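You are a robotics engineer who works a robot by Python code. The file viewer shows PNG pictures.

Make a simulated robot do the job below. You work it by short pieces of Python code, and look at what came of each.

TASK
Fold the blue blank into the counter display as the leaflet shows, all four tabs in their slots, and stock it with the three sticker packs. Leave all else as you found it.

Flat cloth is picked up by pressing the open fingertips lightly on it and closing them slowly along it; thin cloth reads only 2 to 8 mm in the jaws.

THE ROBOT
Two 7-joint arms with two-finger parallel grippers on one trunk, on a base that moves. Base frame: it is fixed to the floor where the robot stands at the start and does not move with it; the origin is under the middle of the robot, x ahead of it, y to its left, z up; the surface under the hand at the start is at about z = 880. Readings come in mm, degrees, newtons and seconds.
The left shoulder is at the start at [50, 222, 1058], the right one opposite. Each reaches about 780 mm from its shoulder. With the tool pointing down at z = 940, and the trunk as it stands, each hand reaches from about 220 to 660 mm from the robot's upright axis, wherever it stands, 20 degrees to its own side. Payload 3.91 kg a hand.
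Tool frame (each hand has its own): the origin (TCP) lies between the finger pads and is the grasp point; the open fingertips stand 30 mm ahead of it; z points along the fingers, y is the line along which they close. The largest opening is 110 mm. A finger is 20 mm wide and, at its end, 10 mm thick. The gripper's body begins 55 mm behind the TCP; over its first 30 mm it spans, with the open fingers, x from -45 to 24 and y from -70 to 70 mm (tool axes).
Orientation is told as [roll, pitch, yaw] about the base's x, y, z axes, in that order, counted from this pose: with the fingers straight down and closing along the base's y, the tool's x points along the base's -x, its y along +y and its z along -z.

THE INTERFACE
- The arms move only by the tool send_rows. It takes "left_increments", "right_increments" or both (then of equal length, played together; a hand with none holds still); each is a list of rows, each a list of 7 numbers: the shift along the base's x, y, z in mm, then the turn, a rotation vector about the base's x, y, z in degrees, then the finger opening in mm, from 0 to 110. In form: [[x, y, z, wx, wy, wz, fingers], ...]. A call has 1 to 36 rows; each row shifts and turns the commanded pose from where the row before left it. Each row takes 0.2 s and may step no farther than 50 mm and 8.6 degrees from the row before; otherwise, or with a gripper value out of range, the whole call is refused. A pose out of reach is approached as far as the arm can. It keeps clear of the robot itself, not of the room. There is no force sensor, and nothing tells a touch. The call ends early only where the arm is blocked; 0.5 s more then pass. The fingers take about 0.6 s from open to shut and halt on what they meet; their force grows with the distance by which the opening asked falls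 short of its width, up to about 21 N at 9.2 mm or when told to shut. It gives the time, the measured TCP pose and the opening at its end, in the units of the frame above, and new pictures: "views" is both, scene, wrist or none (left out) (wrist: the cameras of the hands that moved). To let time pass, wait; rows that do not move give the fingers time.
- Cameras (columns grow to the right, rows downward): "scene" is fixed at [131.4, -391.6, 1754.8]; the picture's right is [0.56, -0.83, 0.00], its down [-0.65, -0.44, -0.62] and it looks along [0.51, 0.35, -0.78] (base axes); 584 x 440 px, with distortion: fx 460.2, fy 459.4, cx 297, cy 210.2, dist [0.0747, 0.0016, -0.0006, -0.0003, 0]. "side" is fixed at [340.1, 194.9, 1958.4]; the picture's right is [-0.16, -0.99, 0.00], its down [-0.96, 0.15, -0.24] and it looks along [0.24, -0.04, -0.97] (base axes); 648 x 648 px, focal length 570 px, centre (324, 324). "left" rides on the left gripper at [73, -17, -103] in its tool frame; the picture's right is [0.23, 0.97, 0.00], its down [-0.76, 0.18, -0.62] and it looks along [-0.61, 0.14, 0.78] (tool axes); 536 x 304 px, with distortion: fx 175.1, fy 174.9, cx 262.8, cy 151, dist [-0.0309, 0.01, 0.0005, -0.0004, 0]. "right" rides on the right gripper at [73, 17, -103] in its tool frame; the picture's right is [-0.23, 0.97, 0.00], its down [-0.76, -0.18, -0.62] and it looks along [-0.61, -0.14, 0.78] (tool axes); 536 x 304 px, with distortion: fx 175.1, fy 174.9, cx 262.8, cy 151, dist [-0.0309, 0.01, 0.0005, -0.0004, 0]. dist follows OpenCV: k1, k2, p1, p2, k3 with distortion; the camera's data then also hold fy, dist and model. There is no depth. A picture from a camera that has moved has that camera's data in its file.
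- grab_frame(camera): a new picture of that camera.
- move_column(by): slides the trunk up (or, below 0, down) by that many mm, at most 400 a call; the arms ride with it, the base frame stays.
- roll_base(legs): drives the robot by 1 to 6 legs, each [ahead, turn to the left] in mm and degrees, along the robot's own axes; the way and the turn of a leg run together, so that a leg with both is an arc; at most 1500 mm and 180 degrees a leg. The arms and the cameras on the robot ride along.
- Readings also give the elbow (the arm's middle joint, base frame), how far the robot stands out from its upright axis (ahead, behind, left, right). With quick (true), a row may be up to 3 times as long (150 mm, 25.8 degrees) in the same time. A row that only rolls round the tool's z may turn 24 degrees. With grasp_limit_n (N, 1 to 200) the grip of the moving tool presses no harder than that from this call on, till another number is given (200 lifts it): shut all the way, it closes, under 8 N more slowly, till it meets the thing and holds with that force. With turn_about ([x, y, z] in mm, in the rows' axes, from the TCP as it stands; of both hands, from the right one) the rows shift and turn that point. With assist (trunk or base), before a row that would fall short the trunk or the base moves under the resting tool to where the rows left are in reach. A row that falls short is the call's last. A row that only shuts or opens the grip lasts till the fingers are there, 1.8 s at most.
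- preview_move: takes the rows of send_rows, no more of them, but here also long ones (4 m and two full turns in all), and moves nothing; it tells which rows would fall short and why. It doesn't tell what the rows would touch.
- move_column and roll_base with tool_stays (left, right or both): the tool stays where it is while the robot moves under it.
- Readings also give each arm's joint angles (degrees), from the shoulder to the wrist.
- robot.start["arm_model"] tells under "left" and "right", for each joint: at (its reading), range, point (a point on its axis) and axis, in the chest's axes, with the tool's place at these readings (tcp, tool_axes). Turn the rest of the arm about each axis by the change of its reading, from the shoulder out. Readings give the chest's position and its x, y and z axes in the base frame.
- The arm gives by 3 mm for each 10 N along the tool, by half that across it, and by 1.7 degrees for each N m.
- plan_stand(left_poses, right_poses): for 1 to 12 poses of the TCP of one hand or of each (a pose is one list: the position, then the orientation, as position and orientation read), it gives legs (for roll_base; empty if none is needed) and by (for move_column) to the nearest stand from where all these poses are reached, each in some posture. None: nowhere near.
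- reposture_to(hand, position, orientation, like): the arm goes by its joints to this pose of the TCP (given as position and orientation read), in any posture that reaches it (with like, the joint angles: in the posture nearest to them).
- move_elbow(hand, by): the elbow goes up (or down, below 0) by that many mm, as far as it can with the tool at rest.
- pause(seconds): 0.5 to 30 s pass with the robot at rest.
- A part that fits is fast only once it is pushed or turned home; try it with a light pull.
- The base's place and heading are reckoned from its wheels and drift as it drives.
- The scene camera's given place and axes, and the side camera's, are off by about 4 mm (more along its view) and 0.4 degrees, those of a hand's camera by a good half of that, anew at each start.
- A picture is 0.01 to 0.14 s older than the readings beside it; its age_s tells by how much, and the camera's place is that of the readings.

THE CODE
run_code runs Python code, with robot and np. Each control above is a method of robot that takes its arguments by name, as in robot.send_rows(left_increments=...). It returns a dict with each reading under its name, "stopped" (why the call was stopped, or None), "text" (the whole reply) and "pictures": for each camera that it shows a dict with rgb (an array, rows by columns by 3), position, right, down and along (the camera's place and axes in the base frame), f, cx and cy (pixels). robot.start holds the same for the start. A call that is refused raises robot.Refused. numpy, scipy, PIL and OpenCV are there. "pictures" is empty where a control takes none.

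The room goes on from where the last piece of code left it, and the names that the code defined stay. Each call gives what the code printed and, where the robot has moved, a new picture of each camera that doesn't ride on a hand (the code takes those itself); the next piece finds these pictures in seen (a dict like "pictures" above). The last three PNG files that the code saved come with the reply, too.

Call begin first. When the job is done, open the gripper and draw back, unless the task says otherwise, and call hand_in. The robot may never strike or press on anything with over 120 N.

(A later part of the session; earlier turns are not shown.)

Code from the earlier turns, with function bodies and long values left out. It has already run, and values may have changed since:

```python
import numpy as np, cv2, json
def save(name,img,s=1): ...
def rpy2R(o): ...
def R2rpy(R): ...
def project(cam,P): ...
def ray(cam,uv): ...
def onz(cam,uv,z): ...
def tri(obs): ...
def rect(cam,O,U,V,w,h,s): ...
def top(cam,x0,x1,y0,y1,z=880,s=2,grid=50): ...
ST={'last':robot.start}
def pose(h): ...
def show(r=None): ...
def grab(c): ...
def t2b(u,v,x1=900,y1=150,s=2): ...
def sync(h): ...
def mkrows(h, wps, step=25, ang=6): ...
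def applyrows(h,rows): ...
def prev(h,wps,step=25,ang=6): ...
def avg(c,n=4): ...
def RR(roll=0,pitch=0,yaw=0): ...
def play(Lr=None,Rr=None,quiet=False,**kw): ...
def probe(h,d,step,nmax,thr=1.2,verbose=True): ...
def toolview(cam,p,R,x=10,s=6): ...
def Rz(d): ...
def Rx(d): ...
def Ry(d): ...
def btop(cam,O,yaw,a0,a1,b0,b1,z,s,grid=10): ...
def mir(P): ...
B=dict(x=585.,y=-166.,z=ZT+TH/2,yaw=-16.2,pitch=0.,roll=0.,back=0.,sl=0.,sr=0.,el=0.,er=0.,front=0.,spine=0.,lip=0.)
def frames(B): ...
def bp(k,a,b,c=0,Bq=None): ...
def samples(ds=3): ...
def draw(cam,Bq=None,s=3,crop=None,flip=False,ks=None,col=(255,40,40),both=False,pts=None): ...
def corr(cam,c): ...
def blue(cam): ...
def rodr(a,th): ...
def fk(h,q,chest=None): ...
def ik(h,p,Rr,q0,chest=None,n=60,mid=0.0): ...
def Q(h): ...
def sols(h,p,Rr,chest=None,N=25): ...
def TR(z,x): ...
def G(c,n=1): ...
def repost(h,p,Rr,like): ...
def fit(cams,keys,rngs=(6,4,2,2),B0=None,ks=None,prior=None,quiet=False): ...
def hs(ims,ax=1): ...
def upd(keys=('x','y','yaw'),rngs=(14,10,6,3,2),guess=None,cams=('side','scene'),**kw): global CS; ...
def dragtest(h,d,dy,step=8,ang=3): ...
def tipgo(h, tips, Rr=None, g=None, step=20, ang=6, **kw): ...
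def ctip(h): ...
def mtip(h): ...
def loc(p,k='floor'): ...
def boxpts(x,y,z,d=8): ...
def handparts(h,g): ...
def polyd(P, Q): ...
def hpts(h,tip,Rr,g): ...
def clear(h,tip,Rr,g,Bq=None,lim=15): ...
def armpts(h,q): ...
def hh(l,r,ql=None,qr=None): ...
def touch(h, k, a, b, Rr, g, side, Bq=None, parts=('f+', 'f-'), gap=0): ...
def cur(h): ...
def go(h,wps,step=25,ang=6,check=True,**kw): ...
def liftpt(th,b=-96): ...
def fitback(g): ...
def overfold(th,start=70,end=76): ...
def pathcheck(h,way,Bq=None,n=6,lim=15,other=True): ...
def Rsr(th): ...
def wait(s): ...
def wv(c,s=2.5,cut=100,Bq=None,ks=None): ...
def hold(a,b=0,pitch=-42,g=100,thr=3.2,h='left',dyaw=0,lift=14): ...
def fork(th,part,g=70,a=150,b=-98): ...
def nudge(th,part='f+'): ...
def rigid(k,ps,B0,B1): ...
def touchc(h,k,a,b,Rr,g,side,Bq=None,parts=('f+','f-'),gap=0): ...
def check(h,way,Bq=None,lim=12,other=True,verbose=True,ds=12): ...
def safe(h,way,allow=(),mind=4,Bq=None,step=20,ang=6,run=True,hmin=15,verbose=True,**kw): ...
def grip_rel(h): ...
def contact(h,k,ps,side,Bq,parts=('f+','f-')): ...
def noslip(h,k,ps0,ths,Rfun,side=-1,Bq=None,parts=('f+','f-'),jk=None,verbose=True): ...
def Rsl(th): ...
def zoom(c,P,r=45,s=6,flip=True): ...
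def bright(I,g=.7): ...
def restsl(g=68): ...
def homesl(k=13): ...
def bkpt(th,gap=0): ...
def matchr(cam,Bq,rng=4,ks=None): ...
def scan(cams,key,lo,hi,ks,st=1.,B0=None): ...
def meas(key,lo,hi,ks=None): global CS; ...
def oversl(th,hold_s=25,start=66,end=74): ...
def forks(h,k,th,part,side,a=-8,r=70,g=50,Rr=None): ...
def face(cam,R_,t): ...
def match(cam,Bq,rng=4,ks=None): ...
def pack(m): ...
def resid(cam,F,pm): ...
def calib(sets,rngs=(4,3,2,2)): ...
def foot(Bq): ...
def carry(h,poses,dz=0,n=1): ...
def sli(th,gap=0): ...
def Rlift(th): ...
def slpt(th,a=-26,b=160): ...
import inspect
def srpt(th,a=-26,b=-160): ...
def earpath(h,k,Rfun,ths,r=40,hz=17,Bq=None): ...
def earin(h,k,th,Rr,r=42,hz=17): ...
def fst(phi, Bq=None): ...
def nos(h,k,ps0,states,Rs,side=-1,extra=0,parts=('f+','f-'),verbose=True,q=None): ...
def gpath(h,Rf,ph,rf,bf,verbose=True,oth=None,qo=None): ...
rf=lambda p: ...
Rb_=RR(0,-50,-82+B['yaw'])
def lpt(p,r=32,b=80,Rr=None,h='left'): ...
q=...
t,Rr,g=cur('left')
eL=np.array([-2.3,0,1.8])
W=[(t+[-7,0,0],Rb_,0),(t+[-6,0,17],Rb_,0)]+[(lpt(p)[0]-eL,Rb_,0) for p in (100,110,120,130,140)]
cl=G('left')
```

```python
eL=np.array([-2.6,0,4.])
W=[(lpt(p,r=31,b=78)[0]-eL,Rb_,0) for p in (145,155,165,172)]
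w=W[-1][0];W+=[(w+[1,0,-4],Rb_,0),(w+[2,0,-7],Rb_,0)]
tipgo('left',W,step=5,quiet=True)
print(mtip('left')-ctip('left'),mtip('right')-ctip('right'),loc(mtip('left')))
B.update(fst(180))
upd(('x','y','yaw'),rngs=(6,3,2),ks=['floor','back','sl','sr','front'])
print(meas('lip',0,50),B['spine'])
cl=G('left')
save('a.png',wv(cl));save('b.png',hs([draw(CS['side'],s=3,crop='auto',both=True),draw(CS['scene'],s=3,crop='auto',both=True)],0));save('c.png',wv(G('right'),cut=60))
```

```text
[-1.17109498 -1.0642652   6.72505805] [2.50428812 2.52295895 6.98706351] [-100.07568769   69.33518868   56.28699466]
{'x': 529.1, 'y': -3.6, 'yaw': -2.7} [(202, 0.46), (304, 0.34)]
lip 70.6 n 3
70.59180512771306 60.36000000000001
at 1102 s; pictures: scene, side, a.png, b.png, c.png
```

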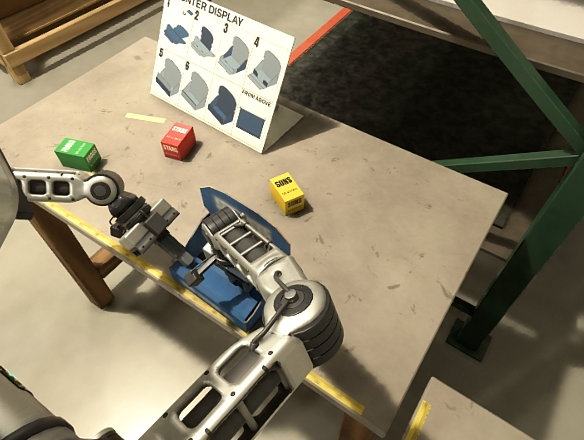

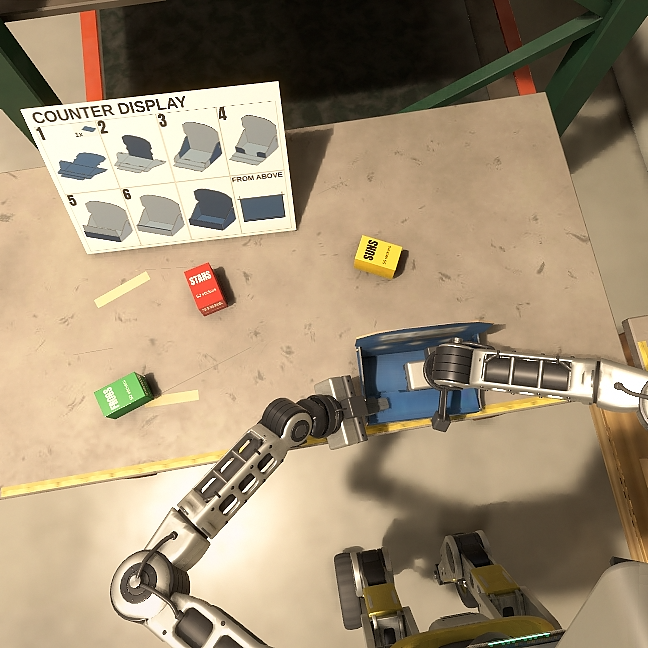

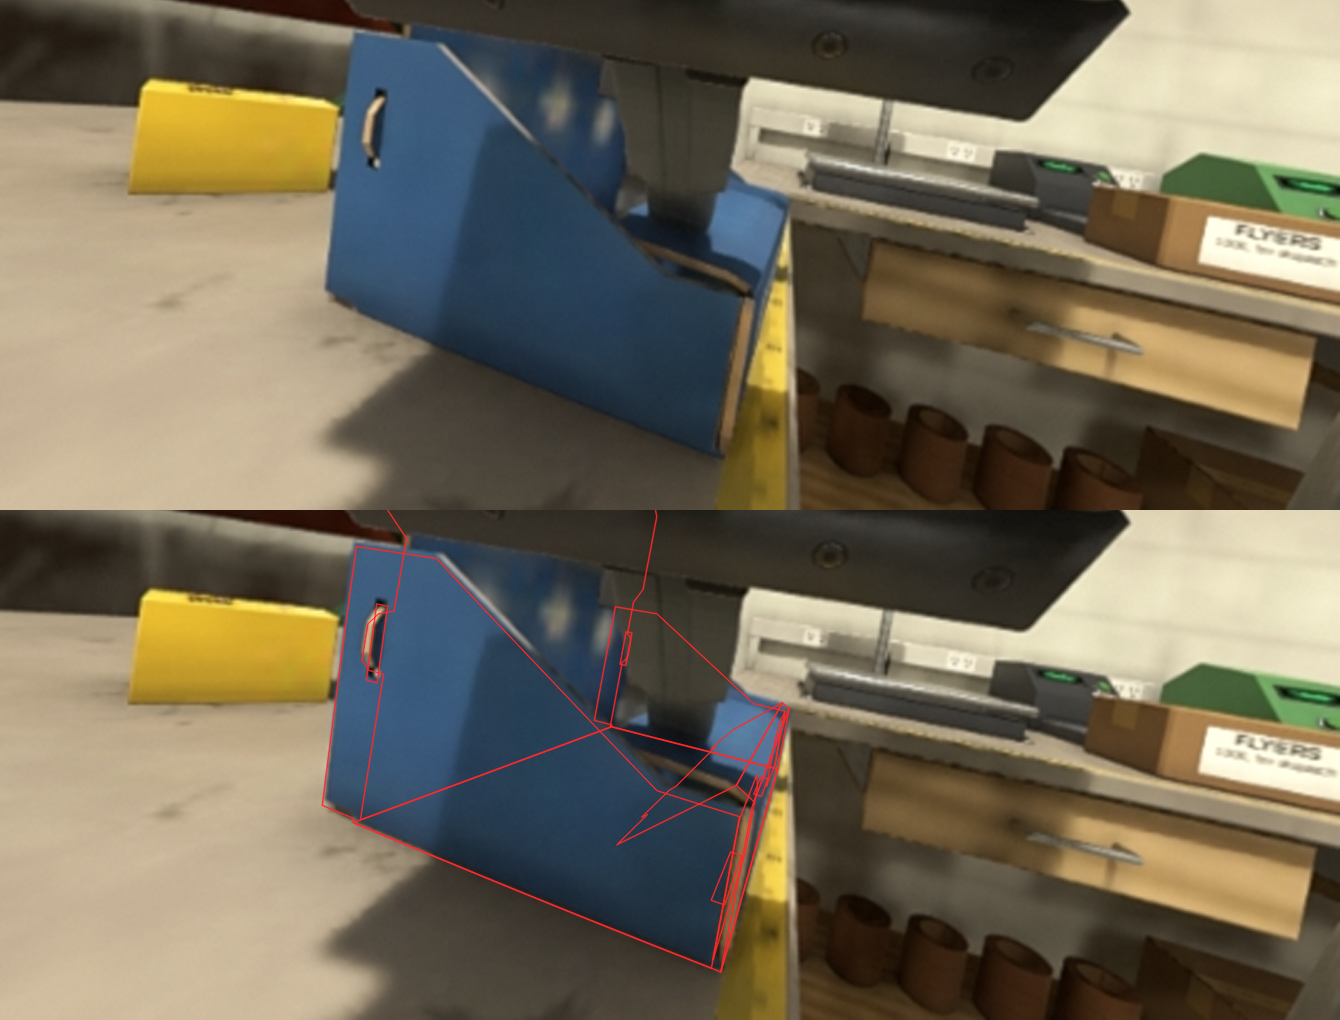

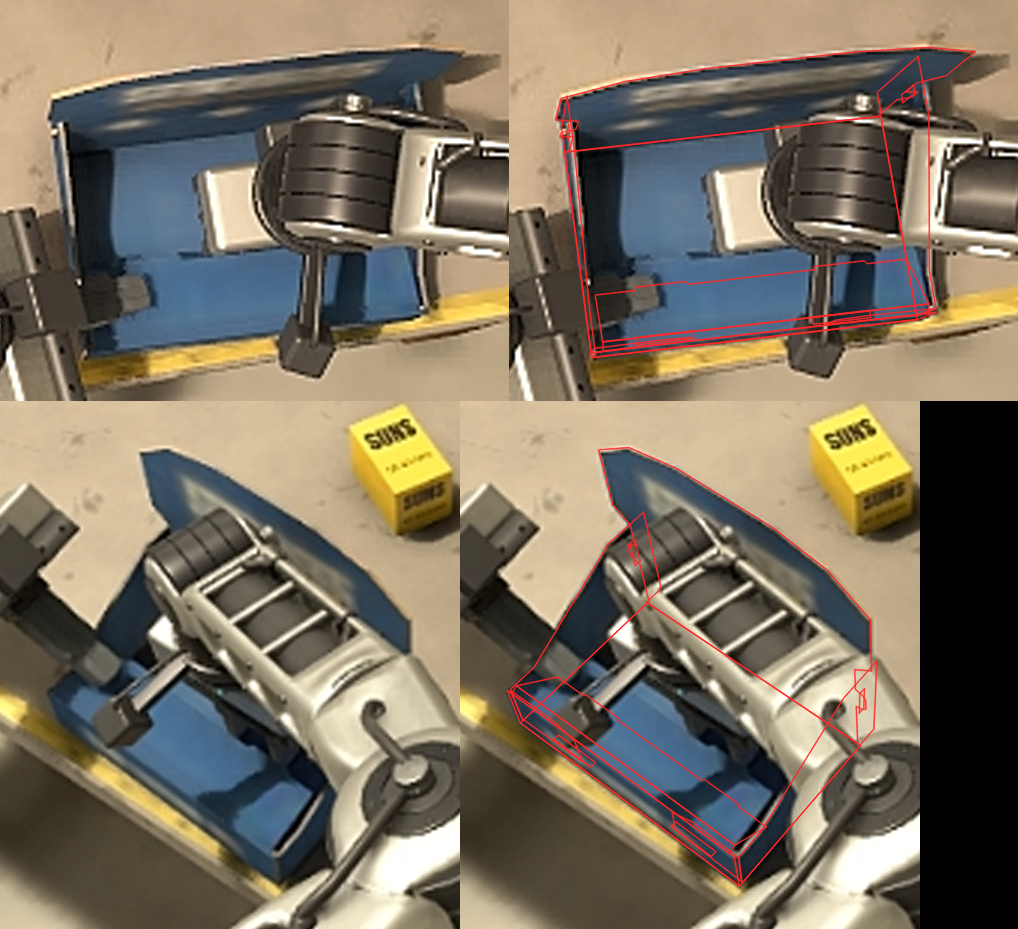

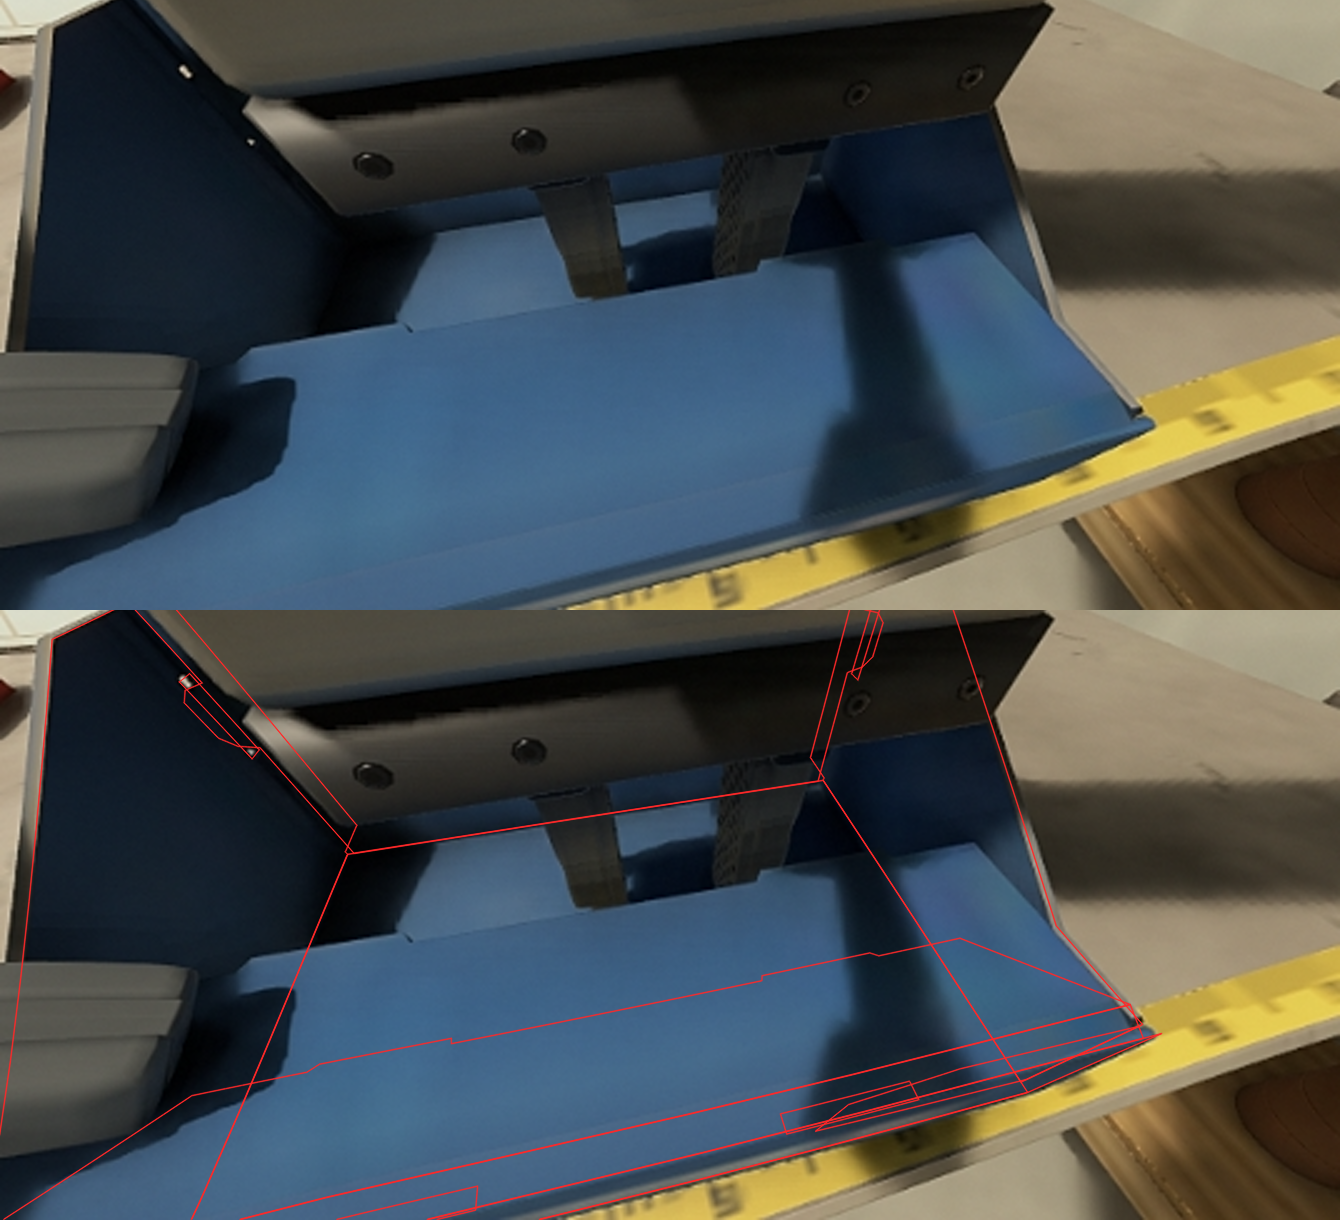

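```python
B.update(spine=60,lip=27)
t,Rr,g=cur('right')
Rq=RR(0,0,B['yaw']+90)
def pin(ai,ao,h,b=-18):
    return (bp('floor',(ai+ao)/2,b,h),Rq,ai-ao)
pq=pin(-97,-136,62)
way=[(t+[0,0,10],Rr,g),(t+[-3,0,85],Rr,g),(bp('floor',-105,-30,100),RR(0,0,B['yaw']+20),g),(bp('floor',-116,-25,95),Rq,39),pq]
safe('right',way,allow=('floor','table'),step=12,quiet=True)
print(mtip('left')-ctip('left'),mtip('right')-ctip('right'))
upd(('x','y','yaw'),rngs=(6,3,2),ks=['floor','back','sl','sr','front'])
save('a.png',wv(G('left')));save('b.png',hs([draw(CS['side'],s=3,crop='auto',both=True),draw(CS['scene'],s=3,crop='auto',both=True)],0));save('c.png',wv(G('right'),cut=60))
```

```text
right 0 [470. -26. 886.] {'f+:floor': 0.0, 'f+:lip': 11.6, 'f+:table': -0.1, 'f-:floor': 0.0, 'f-:lip': 10.4, 'f-:table': -0.1, 'body:sr': 9.2} ik 0.0 mg 36 hh 33 [86, 14, -107, 83, 85, -71, 72]
  right 1 [467. -26. 961.] {'f-:lip': 11.1} ik 0.0 mg 33 hh 47 [90, 17, -97, 88, 86, -82, 72]
  right 2 [423. -29. 982.] {} ik 0.0 mg 31 hh 72 [93, 20, -97, 96, 92, -84, 59]
  right 3 [412. -23. 977.] {} ik 0.0 mg 32 hh 67 [94, 19, -99, 98, 92, -82, -9]
  right 4 [412. -16. 944.] {} ik 0.0 mg 34 hh 70 [90, 17, -100, 96, 89, -80, -8]
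[-0.96145267 -0.89603717  3.64460375] [ 0.40884168  2.19748666 -0.84958877]
{'x': 528.8, 'y': -3.2, 'yaw': -2.8} [(172, 0.47), (195, 0.26)]
at 1108 s; pictures: scene, side, a.png, b.png, c.png
```

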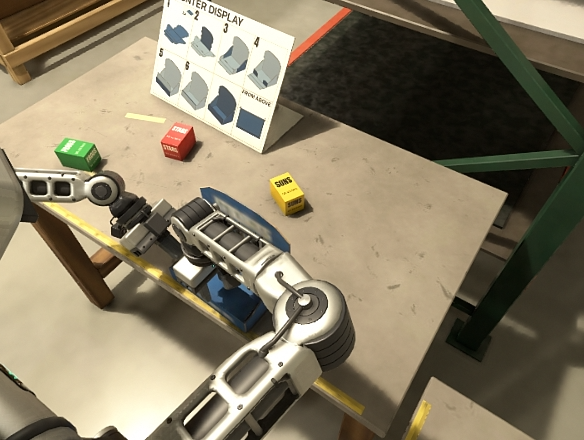

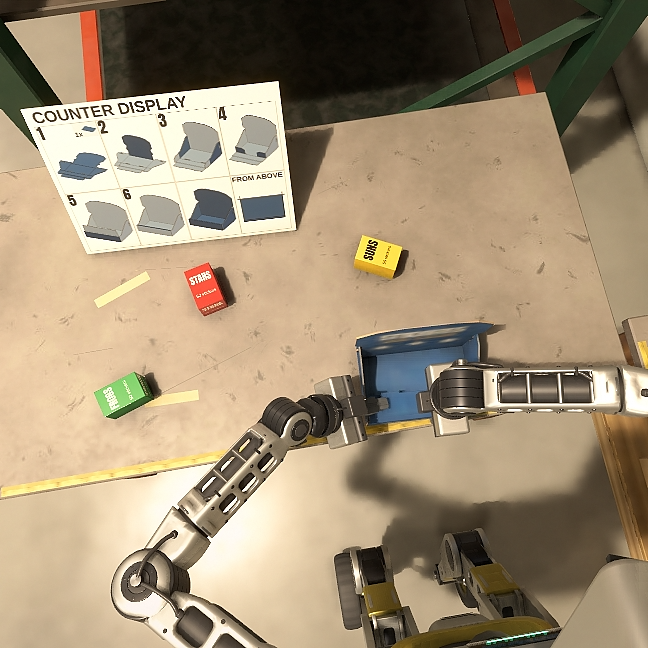

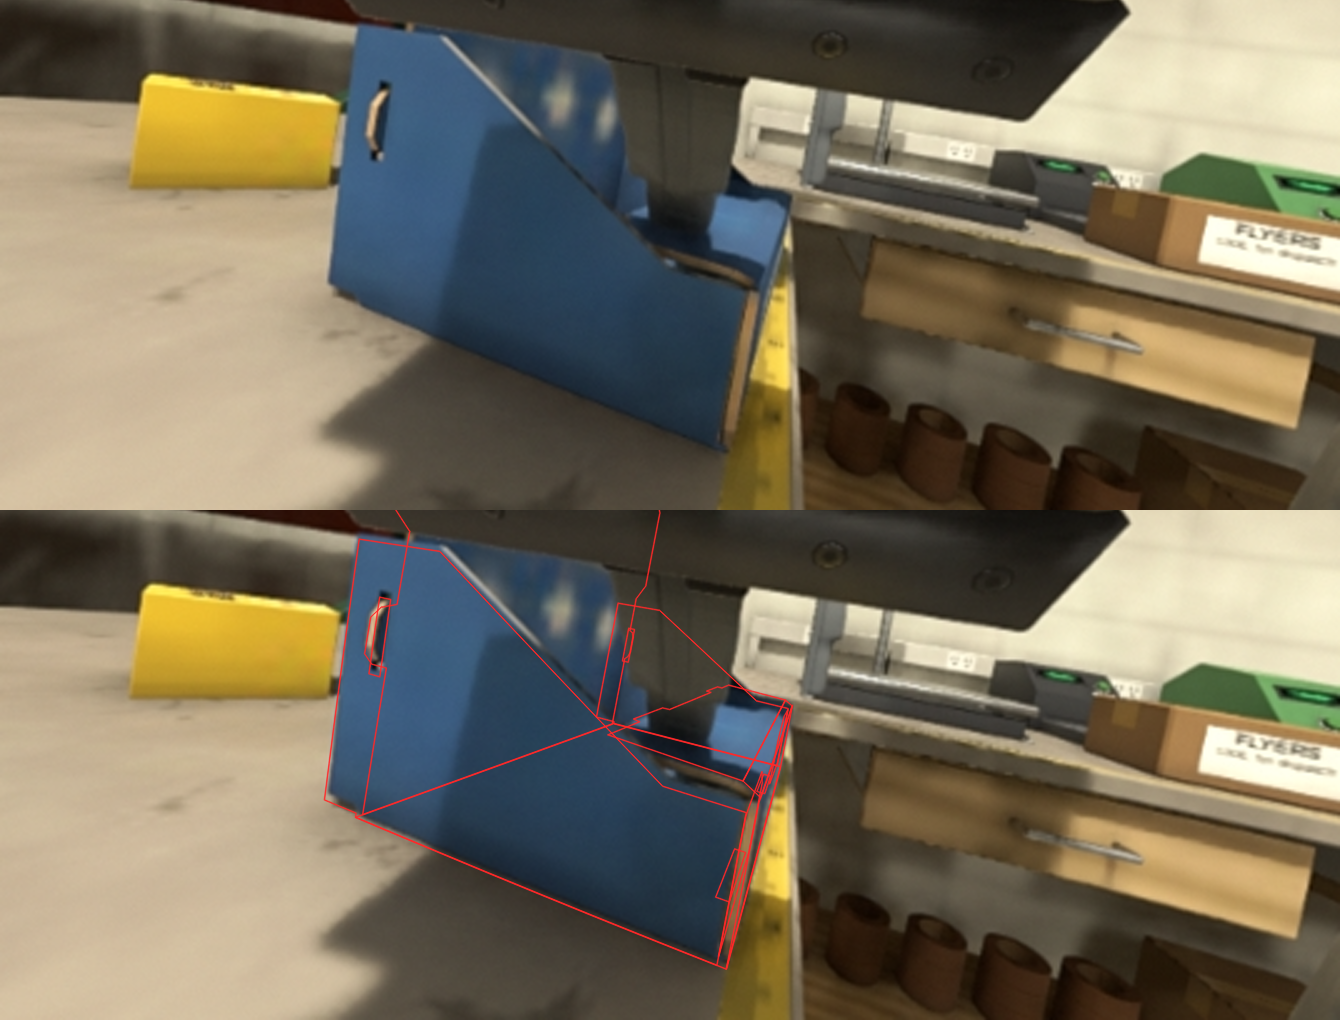

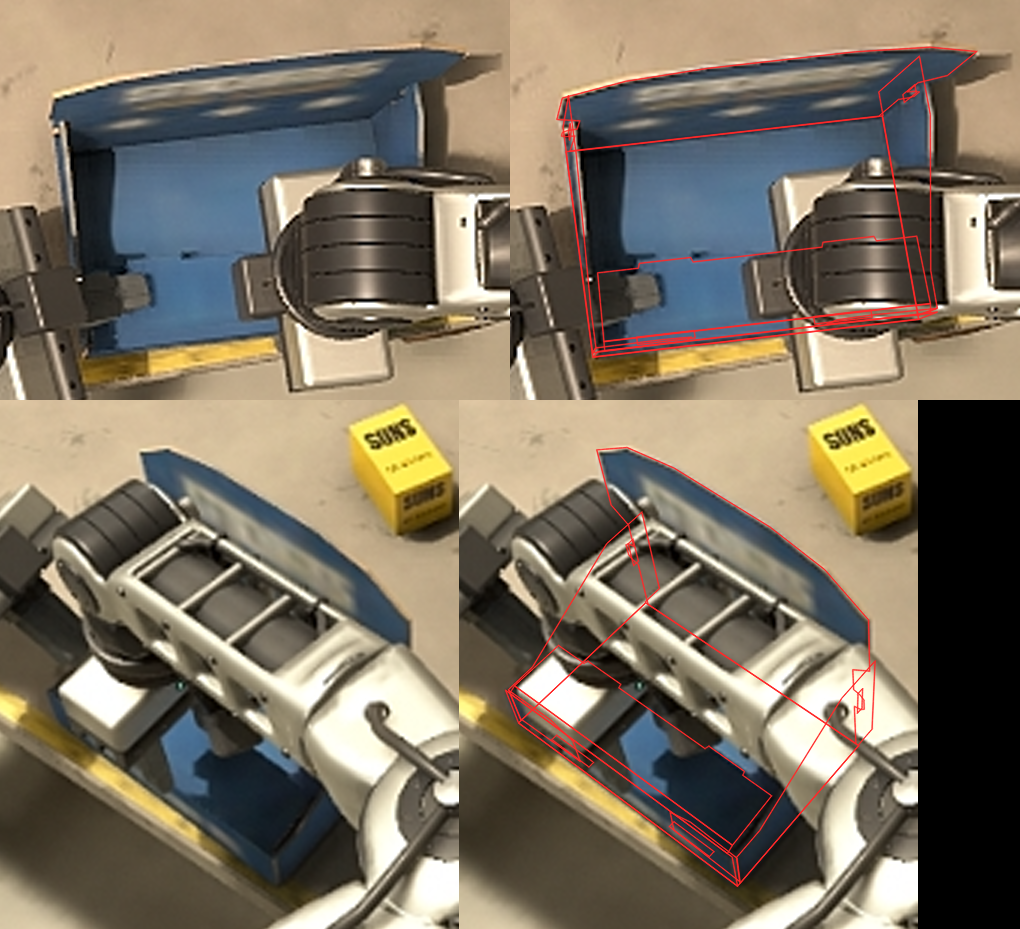

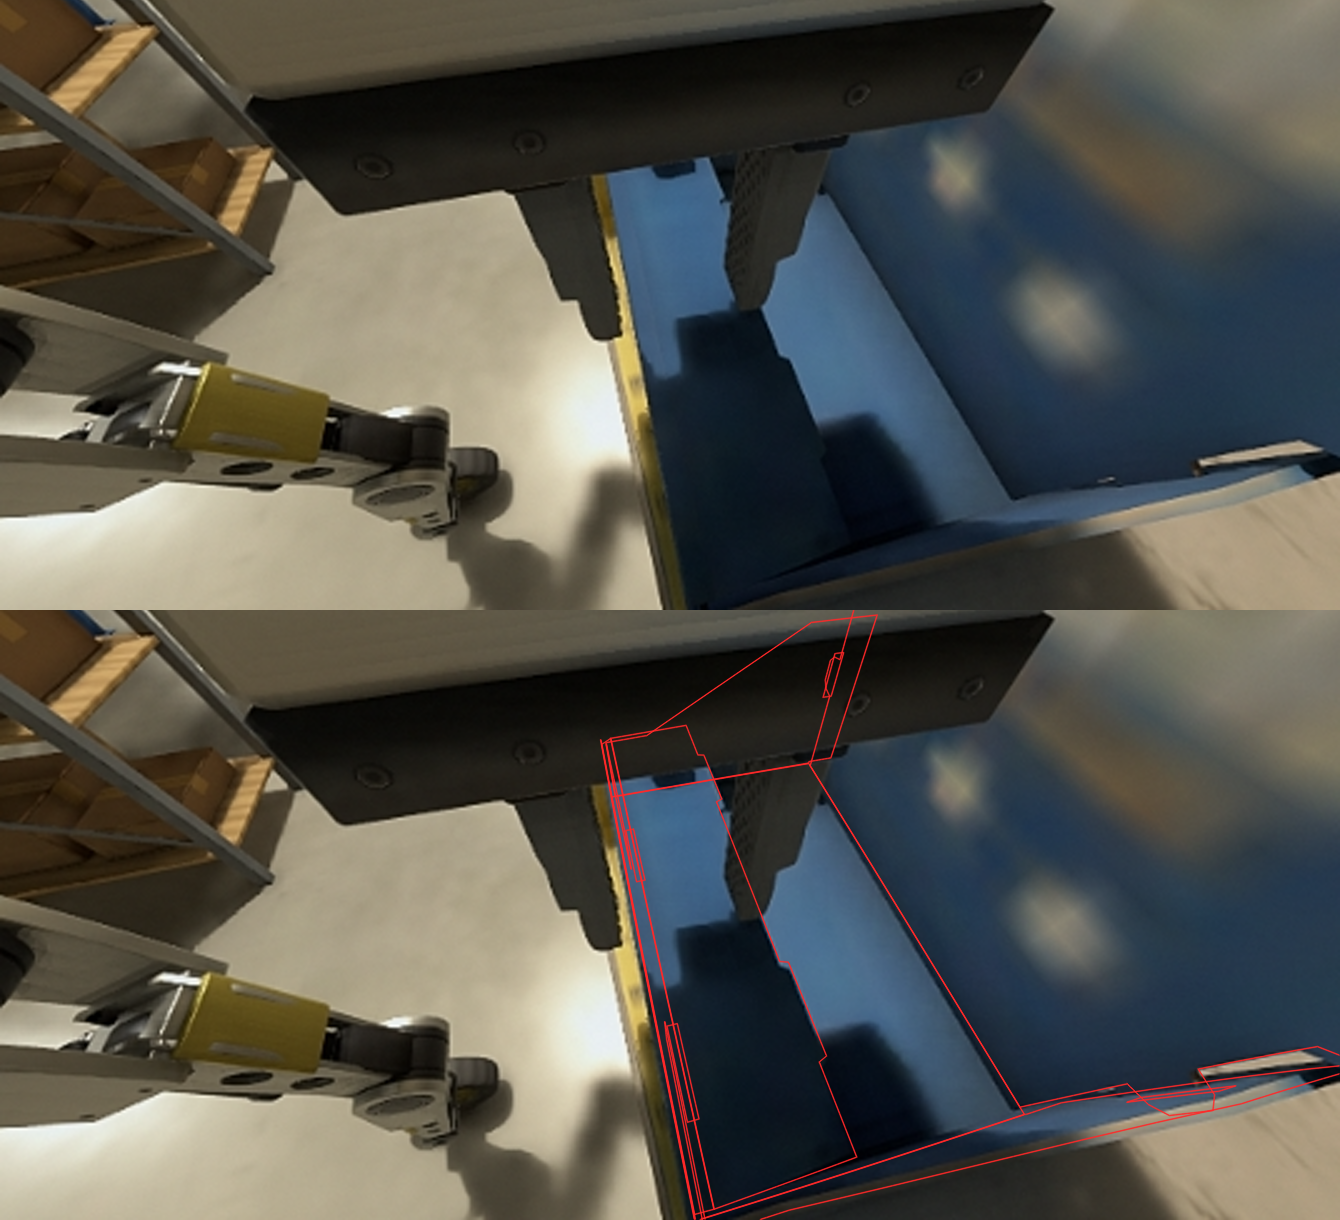

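```python
tipgo('right',[pin(-97,-136,52),pin(-97,-136,42),pin(-97.5,-136.5,34)],step=4,quiet=True)
print(mtip('left')-ctip('left'),mtip('right')-ctip('right'))
t,Rr,g=cur('left')
B.update(spine=80,lip=35)
safe('left',[(t+[0,2,12],Rr,0),(t+[-5,40,45],Rr,0)],allow=('lip','spine'),step=10,quiet=True)
upd(('x','y','yaw'),rngs=(6,3,2),ks=['floor','back','sl','sr','front'])
print(loc(mtip('right')))
save('a.png',wv(G('left')));save('b.png',hs([draw(CS['side'],s=3,crop='auto',both=True),draw(CS['scene'],s=3,crop='auto',both=True)],0));save('c.png',wv(G('right'),cut=60))
```

```text
[-2.53557311 -0.40159301  0.42459819] [1.83994645 2.78144839 2.550594  ]
  left 0 [434.  73. 943.] {'f+:lip': 12.0, 'f-:lip': 7.8} ik 0.0 mg 40 hh 62 [61, 53, -78, 104, 108, -45, -52]
  left 1 [429. 111. 976.] {} ik 0.0 mg 37 hh 63 [58, 59, -69, 107, 111, -53, -53]
{'x': 529.0, 'y': -3.2, 'yaw': -2.9} [(210, 0.55), (210, 0.33)]
[-117.25867461  -15.51440773   34.250594  ]
at 1112 s; pictures: scene, side, a.png, b.png, c.png
```

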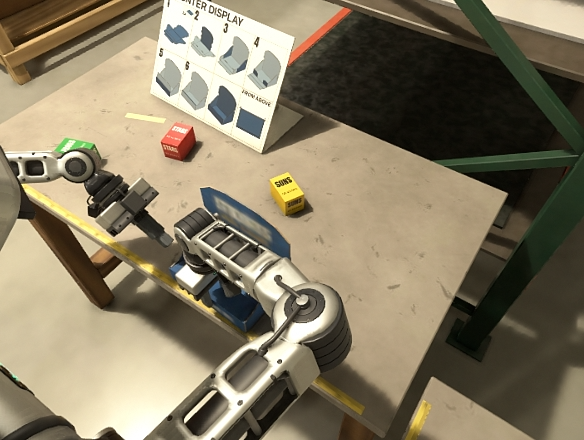

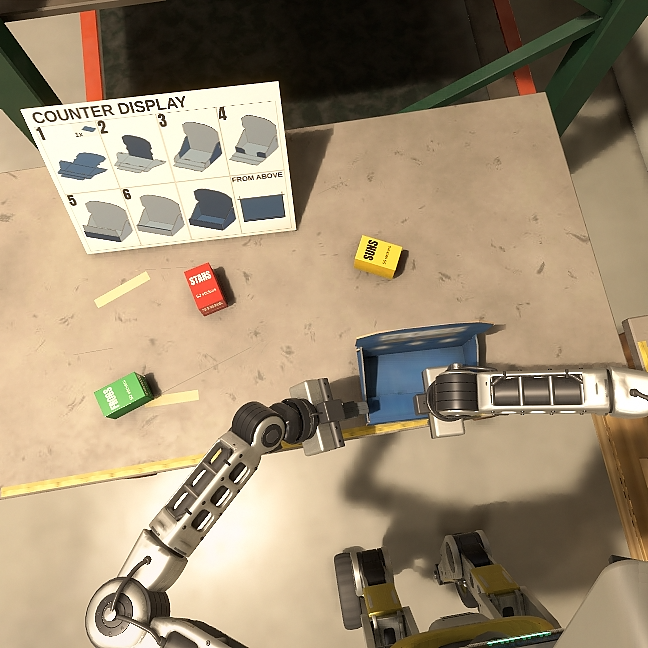

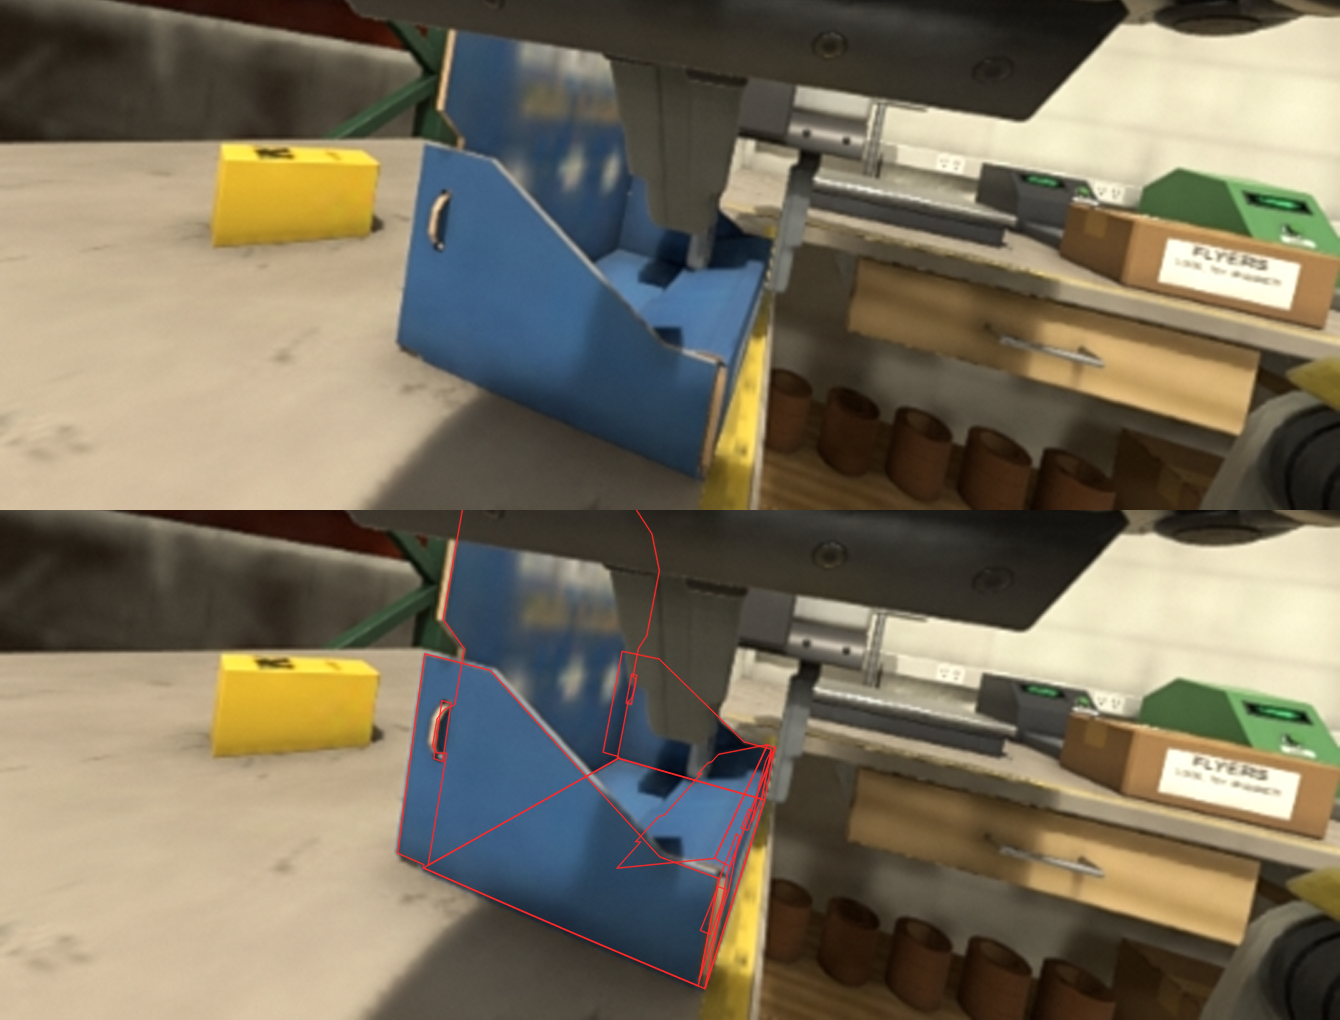

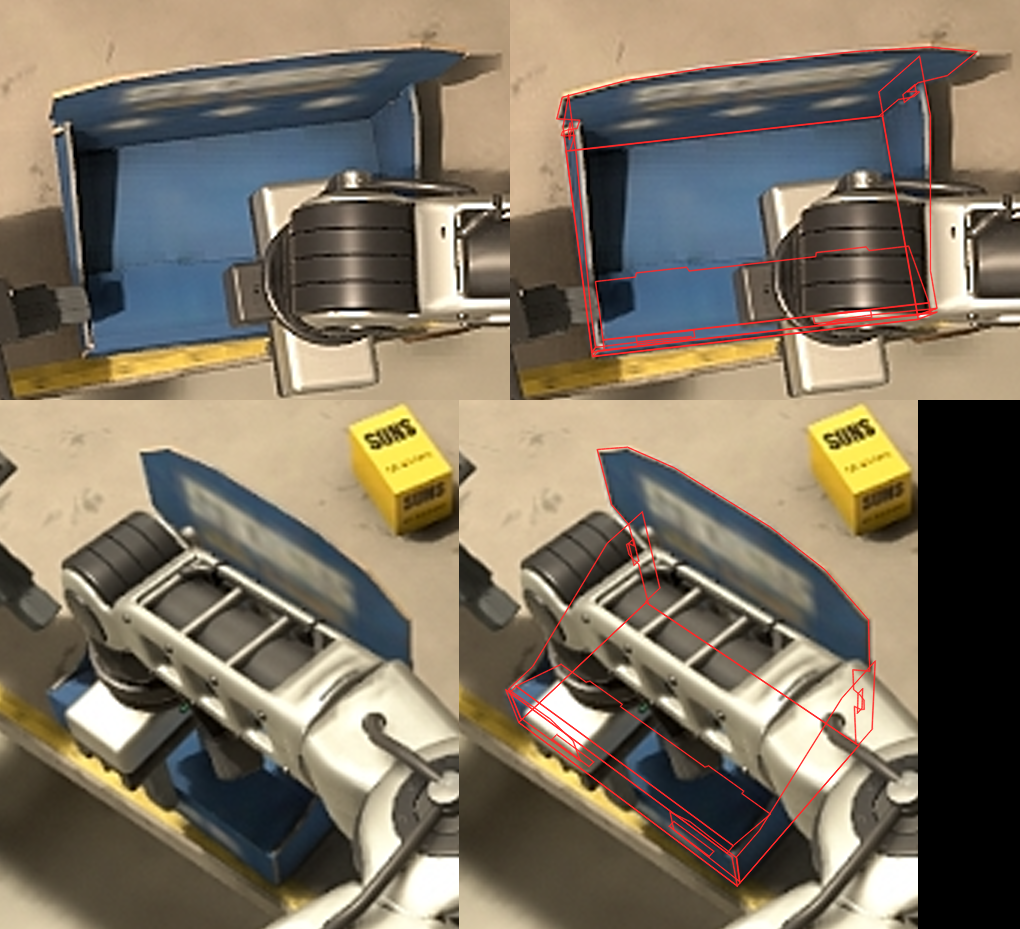

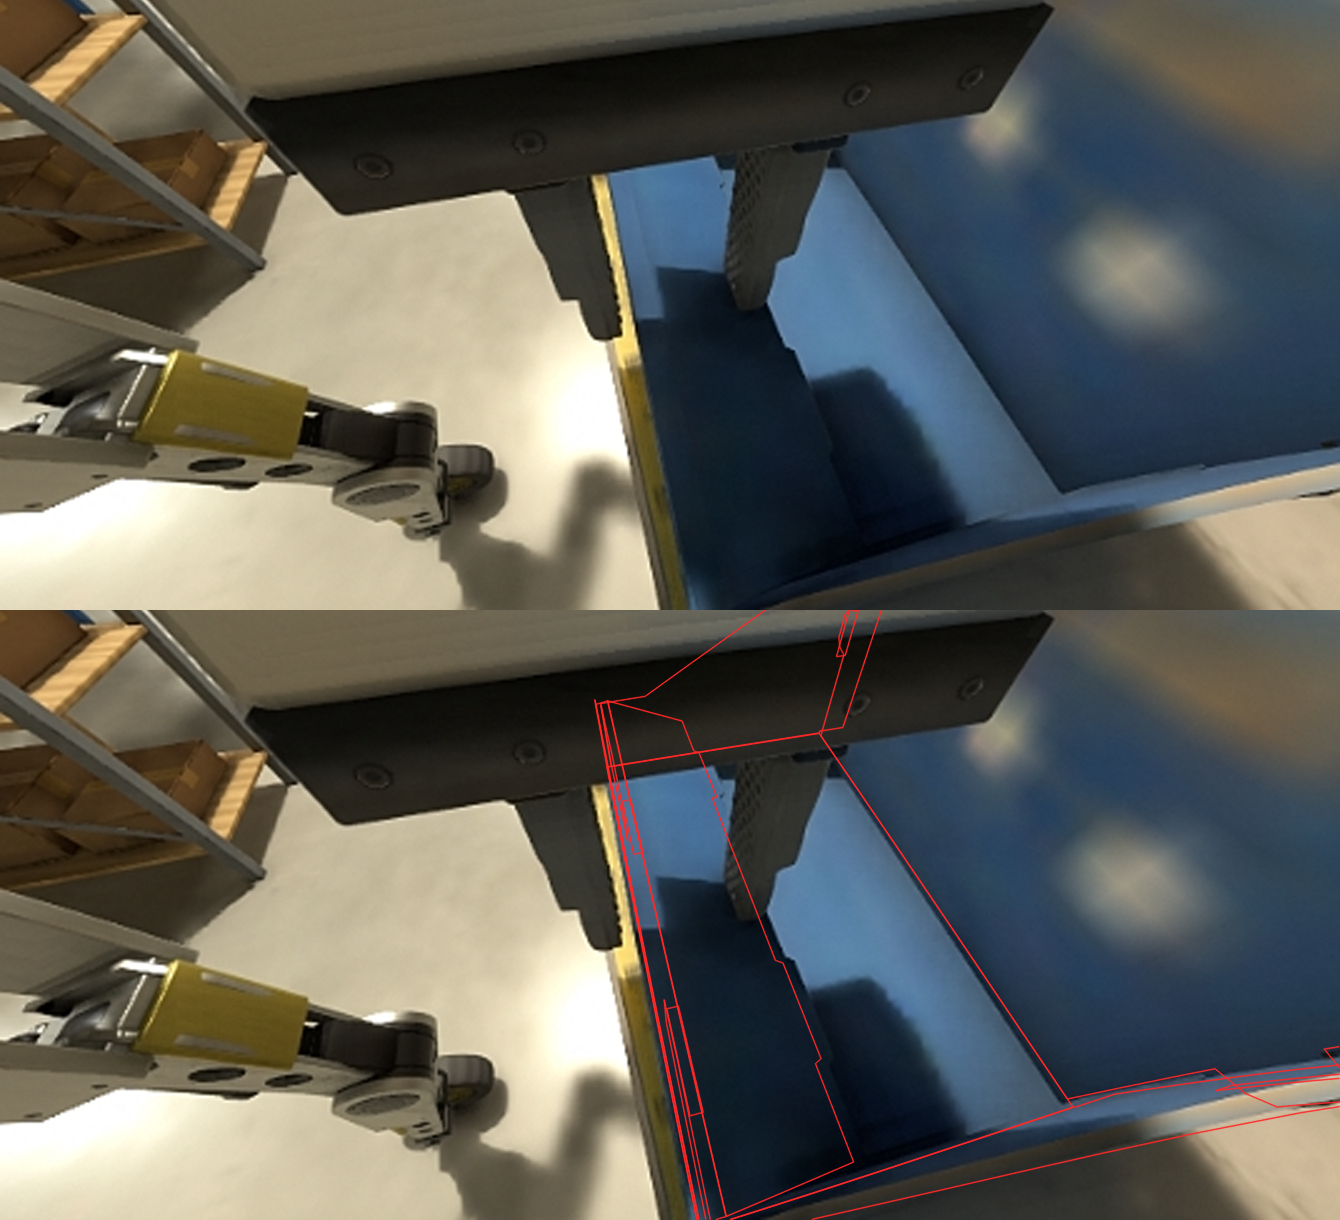

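```python
Rw=RR(0,-15,-122)
safe('left',[(bp('floor',-112,150,95),RR(0,-30,-105),60),(bp('floor',-105,128,80),Rw,80)],step=15,quiet=True)
eR=np.array([.5,0,0.5])
def pn(*a):
    p=pin(*a);return (p[0]-eR,p[1],p[2])
for a in ((-100,-135,29),(-104,-133,24),(-109,-132,20.5)):
    tipgo('right',[pn(*a)],step=4,quiet=True);print(a,np.round(loc(mtip('right')),1),ST['last']['right_opening'] if 'right_opening' in ST['last'] else [k for k in ST['last'] if 'right' in k])
B.update(spine=95,lip=52)
upd(('x','y','yaw'),rngs=(6,3,2),ks=['floor','back','sl','sr','front'])
save('a.png',wv(G('left'),cut=60));save('c.png',wv(G('right'),cut=60))
```

```text
left 0 [425. 152. 977.] {} ik 0.0 mg 39 hh 86 [73, 53, -77, 100, 106, -76, -63]
  left 1 [431. 130. 962.] {'f+:sl': 8.6} ik 0.0 mg 31 hh 48 [80, 42, -85, 98, 96, -84, -67]
(-100, -135, 29) [-116.2  -14.8   30. ] ['right_position', 'right_orientation', 'right_gripper_width', 'right_joint angles', 'right_elbow', "right joints allow a turn about the tool's z of"]
(-104, -133, 24) [-118.5  -15.6   27.1] ['right_position', 'right_orientation', 'right_gripper_width', 'right_joint angles', 'right_elbow', "right joints allow a turn about the tool's z of"]
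(-109, -132, 20.5) [-119.3  -16.    22. ] ['right_position', 'right_orientation', 'right_gripper_width', 'right_joint angles', 'right_elbow', "right joints allow a turn about the tool's z of"]
{'x': 532.2, 'y': -3.7, 'yaw': -3.0} [(194, 0.8), (252, 0.42)]
at 1117 s; pictures: scene, side, a.png, c.png
```

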